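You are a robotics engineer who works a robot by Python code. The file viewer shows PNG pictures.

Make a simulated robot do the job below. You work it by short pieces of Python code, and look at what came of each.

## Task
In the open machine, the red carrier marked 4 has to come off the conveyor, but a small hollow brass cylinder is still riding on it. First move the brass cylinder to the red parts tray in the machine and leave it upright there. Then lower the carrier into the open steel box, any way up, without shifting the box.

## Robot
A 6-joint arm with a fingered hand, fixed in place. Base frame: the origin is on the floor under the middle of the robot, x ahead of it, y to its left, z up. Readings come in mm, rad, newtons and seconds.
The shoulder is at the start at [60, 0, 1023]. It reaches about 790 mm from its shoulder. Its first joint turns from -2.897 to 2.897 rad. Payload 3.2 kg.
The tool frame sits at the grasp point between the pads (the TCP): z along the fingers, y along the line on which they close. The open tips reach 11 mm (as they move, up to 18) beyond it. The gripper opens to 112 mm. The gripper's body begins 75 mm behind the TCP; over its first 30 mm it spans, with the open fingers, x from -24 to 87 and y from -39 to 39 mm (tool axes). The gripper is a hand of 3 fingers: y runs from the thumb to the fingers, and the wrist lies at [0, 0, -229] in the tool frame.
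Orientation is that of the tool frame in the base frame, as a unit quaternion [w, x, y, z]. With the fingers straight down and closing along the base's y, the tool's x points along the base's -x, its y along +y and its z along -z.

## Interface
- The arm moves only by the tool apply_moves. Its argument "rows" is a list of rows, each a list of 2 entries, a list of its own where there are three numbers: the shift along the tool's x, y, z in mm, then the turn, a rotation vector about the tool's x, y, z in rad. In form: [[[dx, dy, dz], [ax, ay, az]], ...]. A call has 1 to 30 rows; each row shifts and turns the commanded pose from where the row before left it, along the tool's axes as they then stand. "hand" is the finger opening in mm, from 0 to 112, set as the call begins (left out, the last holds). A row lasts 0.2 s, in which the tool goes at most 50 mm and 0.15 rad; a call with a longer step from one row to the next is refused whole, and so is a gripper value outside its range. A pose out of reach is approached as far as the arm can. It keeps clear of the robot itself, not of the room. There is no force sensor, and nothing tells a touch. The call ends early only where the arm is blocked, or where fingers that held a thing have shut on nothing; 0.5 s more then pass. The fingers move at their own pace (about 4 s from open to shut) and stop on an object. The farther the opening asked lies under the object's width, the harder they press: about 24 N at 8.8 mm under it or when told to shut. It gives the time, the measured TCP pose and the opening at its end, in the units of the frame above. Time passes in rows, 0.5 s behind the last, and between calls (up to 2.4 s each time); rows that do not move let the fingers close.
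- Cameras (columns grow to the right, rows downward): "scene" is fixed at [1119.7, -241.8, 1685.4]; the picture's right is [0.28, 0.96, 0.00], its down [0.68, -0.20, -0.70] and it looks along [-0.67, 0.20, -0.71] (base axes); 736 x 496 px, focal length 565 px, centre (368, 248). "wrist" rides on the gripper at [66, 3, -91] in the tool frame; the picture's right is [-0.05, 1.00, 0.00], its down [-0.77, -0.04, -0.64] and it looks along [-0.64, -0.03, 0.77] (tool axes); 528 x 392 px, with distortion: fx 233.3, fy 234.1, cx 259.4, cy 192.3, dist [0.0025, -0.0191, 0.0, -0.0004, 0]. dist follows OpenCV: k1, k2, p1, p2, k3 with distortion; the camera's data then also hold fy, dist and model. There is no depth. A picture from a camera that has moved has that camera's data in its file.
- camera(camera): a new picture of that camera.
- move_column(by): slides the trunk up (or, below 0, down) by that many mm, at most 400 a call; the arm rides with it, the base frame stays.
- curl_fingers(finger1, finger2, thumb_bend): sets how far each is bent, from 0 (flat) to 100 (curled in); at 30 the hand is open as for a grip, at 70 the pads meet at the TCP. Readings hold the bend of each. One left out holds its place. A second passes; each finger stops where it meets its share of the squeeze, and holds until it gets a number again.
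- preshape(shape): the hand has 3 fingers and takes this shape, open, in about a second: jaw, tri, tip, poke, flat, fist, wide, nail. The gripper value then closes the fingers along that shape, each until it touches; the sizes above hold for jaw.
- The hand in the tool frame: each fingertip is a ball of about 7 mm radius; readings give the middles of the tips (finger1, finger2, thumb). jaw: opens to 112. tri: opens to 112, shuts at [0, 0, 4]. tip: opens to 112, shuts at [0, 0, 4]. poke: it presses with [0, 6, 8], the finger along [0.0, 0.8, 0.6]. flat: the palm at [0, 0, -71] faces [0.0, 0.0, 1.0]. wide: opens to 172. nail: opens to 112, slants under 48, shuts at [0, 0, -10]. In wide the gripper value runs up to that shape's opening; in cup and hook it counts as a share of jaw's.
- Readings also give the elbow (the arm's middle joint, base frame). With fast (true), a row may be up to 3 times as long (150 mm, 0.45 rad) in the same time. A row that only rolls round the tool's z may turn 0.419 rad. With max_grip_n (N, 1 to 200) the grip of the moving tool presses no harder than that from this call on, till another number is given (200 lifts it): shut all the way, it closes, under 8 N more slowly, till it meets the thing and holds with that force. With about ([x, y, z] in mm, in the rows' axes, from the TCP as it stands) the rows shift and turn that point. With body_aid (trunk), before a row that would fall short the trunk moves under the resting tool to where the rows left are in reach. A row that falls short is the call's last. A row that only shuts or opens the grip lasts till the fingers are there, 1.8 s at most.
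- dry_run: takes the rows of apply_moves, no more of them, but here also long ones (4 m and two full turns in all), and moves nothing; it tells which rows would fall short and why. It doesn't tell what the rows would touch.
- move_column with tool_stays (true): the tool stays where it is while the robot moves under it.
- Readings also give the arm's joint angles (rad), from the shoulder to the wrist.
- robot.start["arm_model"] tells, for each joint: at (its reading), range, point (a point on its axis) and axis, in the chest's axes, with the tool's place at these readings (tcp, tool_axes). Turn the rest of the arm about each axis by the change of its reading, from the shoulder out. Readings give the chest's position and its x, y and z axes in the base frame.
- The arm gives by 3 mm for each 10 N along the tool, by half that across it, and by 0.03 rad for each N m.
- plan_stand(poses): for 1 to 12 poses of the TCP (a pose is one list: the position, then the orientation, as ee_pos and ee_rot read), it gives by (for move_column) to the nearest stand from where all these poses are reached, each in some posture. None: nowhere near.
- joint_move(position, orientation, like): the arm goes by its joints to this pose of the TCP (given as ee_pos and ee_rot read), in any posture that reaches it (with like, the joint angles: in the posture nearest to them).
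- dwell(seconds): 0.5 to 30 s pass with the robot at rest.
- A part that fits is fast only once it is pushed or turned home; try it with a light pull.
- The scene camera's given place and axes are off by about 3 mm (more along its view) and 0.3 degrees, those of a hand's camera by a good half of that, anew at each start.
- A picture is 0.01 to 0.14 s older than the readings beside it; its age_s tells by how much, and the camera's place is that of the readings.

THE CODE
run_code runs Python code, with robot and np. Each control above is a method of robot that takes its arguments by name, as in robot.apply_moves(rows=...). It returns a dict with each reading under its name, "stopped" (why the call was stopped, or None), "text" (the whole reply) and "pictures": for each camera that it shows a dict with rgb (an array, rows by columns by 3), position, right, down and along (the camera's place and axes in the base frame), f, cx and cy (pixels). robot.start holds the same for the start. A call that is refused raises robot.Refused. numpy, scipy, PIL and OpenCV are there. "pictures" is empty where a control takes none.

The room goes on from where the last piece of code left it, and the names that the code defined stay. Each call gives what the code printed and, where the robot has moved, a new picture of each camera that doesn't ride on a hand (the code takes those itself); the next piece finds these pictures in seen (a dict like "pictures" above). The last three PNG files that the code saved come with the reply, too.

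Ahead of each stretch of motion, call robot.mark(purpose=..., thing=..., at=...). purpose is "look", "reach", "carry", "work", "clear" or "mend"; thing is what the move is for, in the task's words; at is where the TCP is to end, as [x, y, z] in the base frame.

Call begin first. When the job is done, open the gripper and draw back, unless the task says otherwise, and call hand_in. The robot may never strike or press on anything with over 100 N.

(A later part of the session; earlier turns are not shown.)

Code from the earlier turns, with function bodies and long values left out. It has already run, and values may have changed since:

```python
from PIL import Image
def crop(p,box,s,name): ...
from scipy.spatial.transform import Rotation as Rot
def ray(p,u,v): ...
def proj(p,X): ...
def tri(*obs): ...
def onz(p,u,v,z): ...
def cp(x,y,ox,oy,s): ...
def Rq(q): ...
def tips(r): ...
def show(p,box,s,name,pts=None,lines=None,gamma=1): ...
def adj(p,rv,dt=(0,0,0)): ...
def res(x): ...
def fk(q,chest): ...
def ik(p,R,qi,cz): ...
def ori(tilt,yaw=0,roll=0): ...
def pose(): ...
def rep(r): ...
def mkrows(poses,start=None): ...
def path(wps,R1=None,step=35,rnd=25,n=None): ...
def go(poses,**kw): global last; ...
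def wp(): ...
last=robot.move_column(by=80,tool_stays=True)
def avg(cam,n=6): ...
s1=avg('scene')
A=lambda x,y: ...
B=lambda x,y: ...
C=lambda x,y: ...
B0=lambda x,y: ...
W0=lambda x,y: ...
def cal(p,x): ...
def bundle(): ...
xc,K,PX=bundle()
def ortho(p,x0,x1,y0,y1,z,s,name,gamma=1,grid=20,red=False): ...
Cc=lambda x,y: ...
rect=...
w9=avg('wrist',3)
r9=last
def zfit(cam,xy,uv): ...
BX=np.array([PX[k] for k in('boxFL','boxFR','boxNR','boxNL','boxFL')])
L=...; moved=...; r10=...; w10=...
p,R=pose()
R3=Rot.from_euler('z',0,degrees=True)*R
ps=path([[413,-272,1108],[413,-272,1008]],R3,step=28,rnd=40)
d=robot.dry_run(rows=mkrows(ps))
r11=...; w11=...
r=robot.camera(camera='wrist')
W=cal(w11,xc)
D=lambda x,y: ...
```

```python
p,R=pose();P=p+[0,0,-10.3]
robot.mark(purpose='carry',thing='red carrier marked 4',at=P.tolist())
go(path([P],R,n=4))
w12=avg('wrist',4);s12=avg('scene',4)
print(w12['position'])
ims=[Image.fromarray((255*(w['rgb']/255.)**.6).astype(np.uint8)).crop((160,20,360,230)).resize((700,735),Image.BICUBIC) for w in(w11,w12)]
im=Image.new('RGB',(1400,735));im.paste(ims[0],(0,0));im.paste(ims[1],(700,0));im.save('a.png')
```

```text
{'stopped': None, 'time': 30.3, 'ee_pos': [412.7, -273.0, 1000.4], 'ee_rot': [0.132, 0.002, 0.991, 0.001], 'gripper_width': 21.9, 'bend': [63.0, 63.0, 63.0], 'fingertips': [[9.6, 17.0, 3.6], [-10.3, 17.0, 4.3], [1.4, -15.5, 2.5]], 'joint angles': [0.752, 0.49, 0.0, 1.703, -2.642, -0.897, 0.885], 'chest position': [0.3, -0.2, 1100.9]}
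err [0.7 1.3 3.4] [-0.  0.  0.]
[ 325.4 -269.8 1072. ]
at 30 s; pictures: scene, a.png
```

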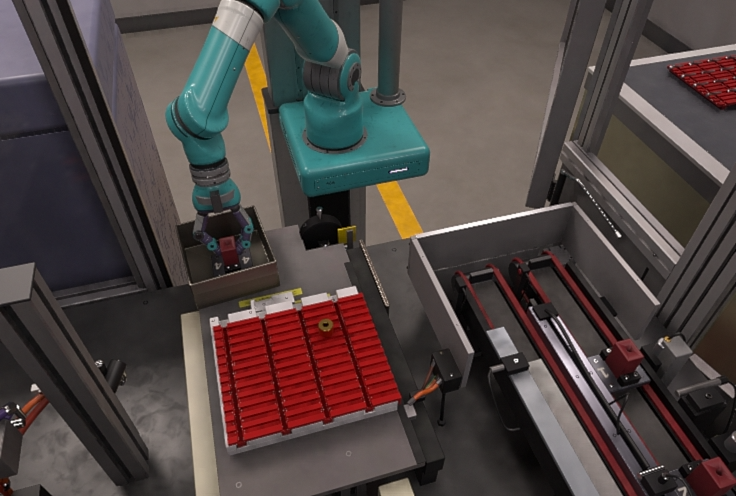

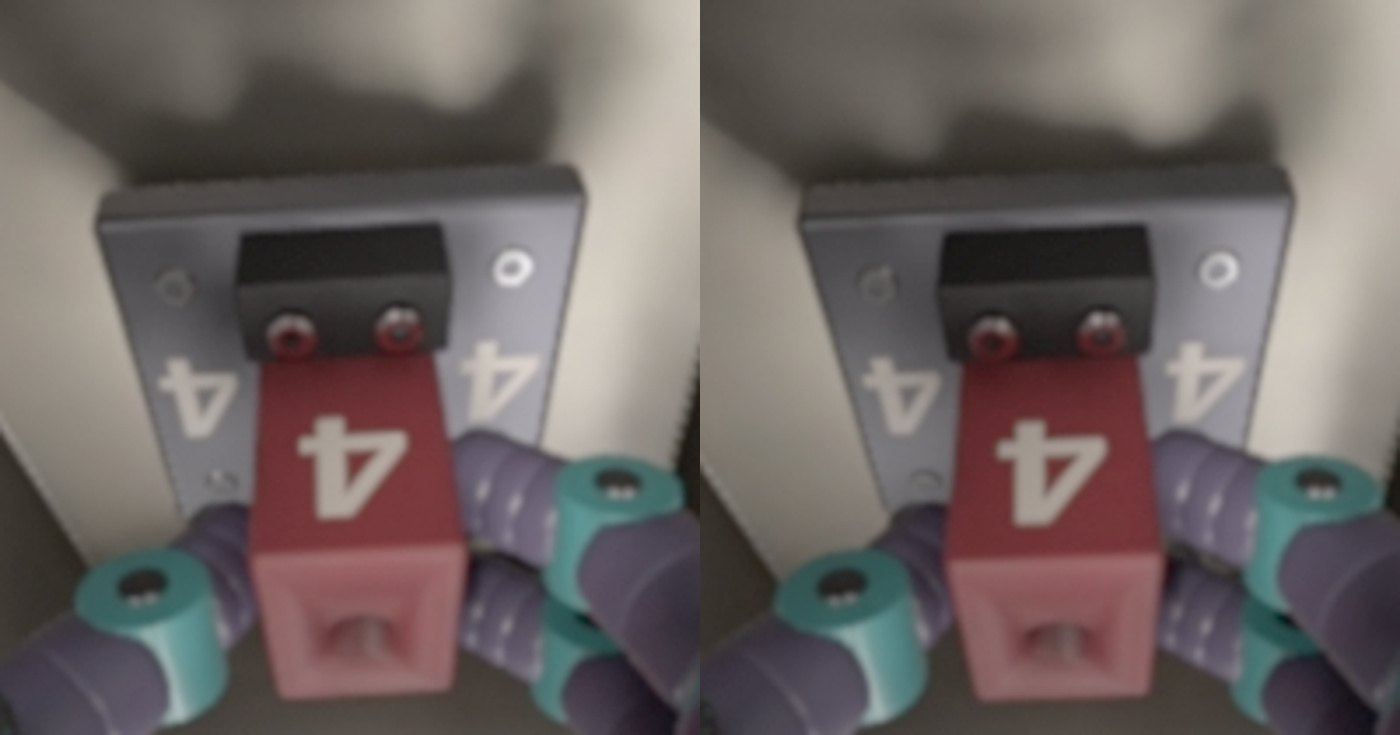

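```python
p,R=pose()
robot.mark(purpose='clear',thing='red carrier marked 4',at=[395,-265,1160])
go([(p,R)],hand=46)
go(path([[p[0]-3,p[1],1070],[395,-265,1160]],R,step=35))
w13=avg('wrist',4);s13=avg('scene',6)
show(cal(w13,xc),(100,0,428,280),3.5,'a.png',None,None,gamma=.7)
show(cal(s13,xc),(165,195,355,345),6.5,'b.png',None,[BX],gamma=.7)
df=np.abs(s13['rgb'].astype(int)-s1['rgb'].astype(int)).max(2)
Image.fromarray(np.clip(df*4,0,255).astype(np.uint8)).resize((1472,992)).save('c.png')
```

```text
{'stopped': None, 'time': 31.6, 'ee_pos': [411.0, -273.0, 999.2], 'ee_rot': [0.131, 0.001, 0.991, 0.001], 'gripper_width': 45.8, 'bend': [54.0, 54.0, 53.0], 'fingertips': [[9.8, 29.4, 5.4], [-10.0, 28.4, 3.5], [0.0, -30.4, 3.5]], 'joint angles': [0.752, 0.492, 0.0, 1.709, -2.646, -0.888, 0.881], 'chest position': [0.6, -0.4, 1100.7]}
err [-1.7  0.  -1.2] [-0.015  0.114  0.114]
{'stopped': None, 'time': 33.4, 'ee_pos': [396.5, -263.9, 1155.9], 'ee_rot': [0.132, 0.001, 0.991, 0.001], 'gripper_width': 46.0, 'bend': [54.0, 54.0, 53.0], 'fingertips': [[10.4, 29.8, 5.3], [-10.1, 29.8, 4.1], [0.0, -30.4, 3.5]], 'joint angles': [0.761, 0.3, 0.0, 1.382, -2.512, -1.51, 1.213], 'chest position': [0.7, -0.5, 1100.7]}
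err [ 1.5  1.1 -4.1] [-0.015 -0.     0.114]
at 33 s; pictures: scene, a.png, b.png, c.png
```

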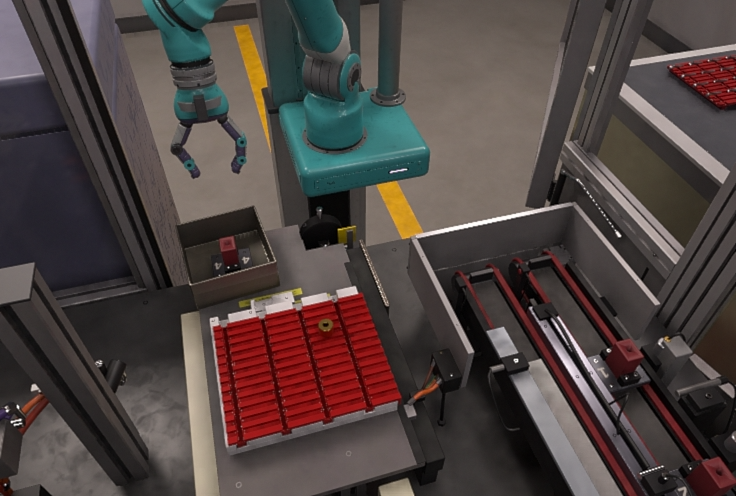

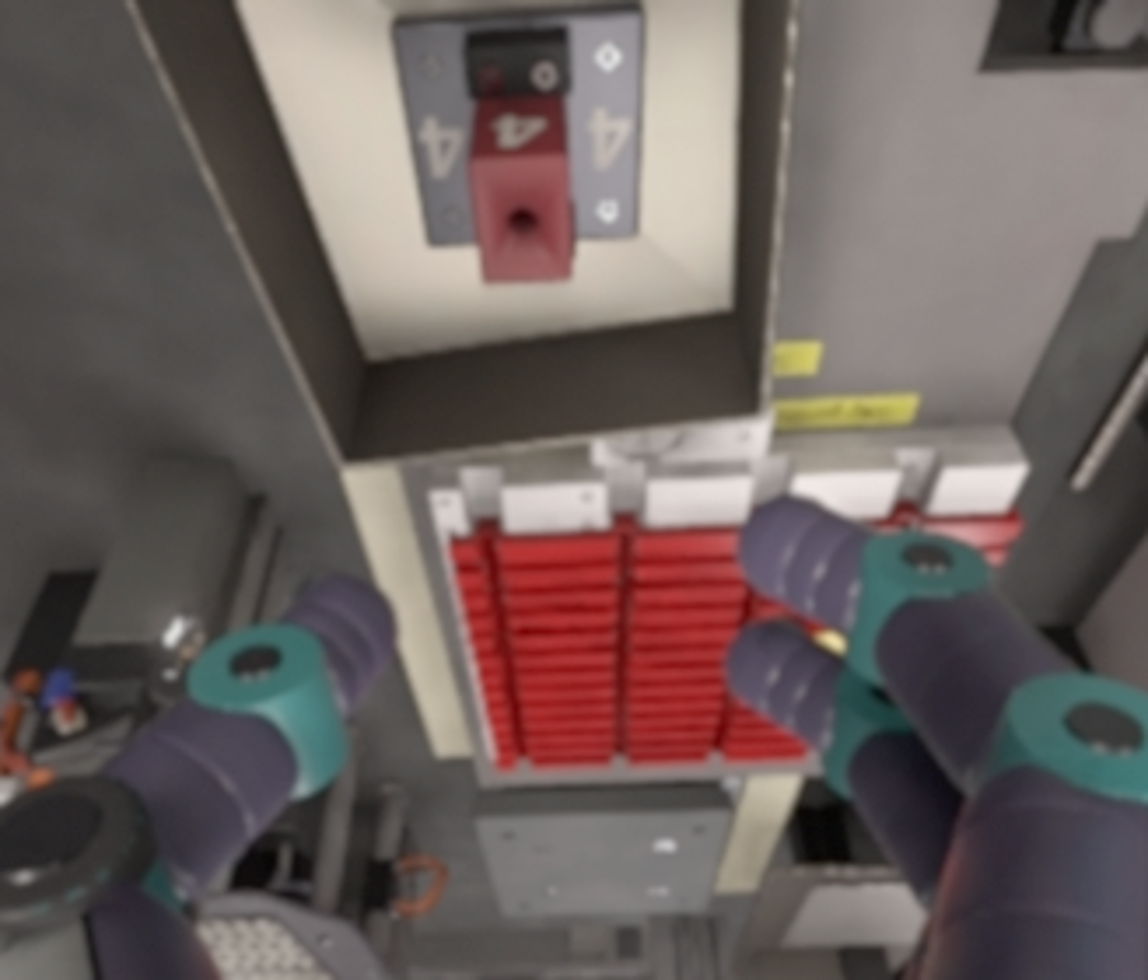

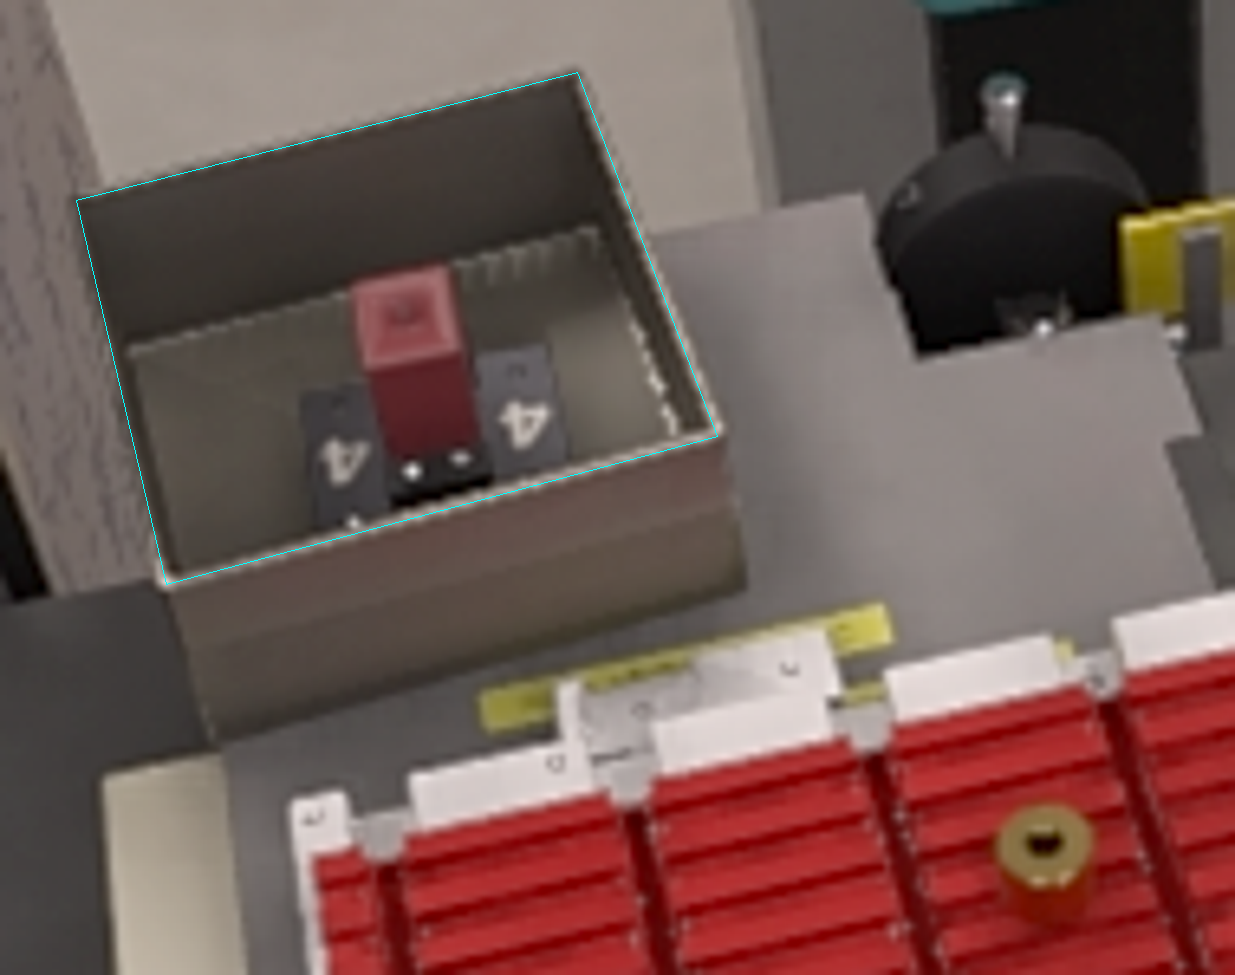

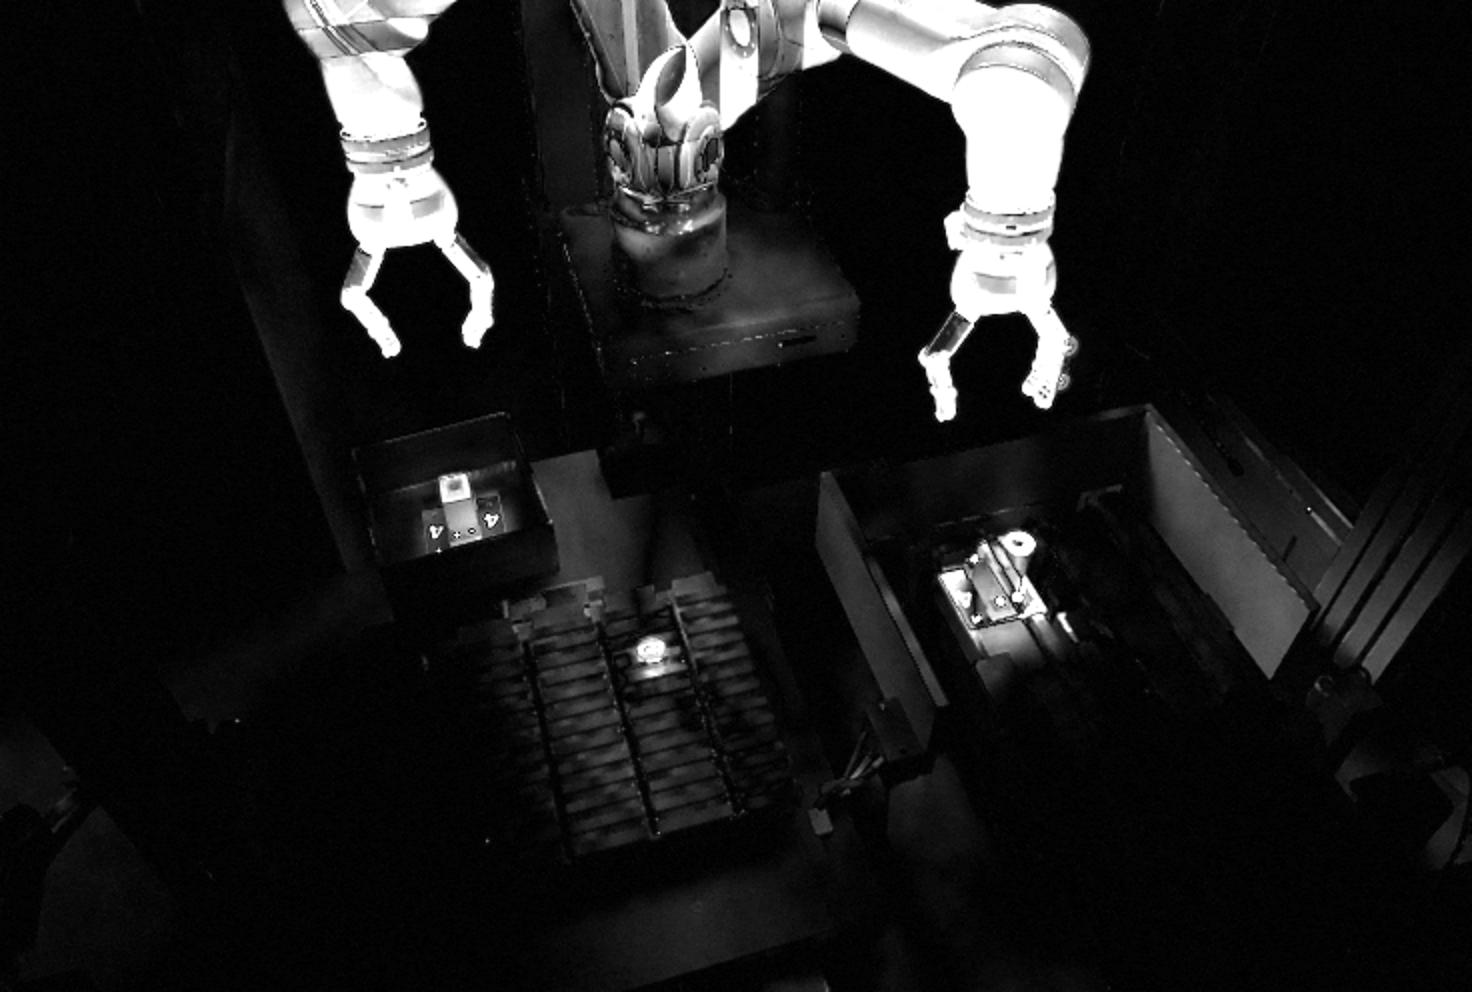

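Request:
hand_in()

```text
Handed in.
```

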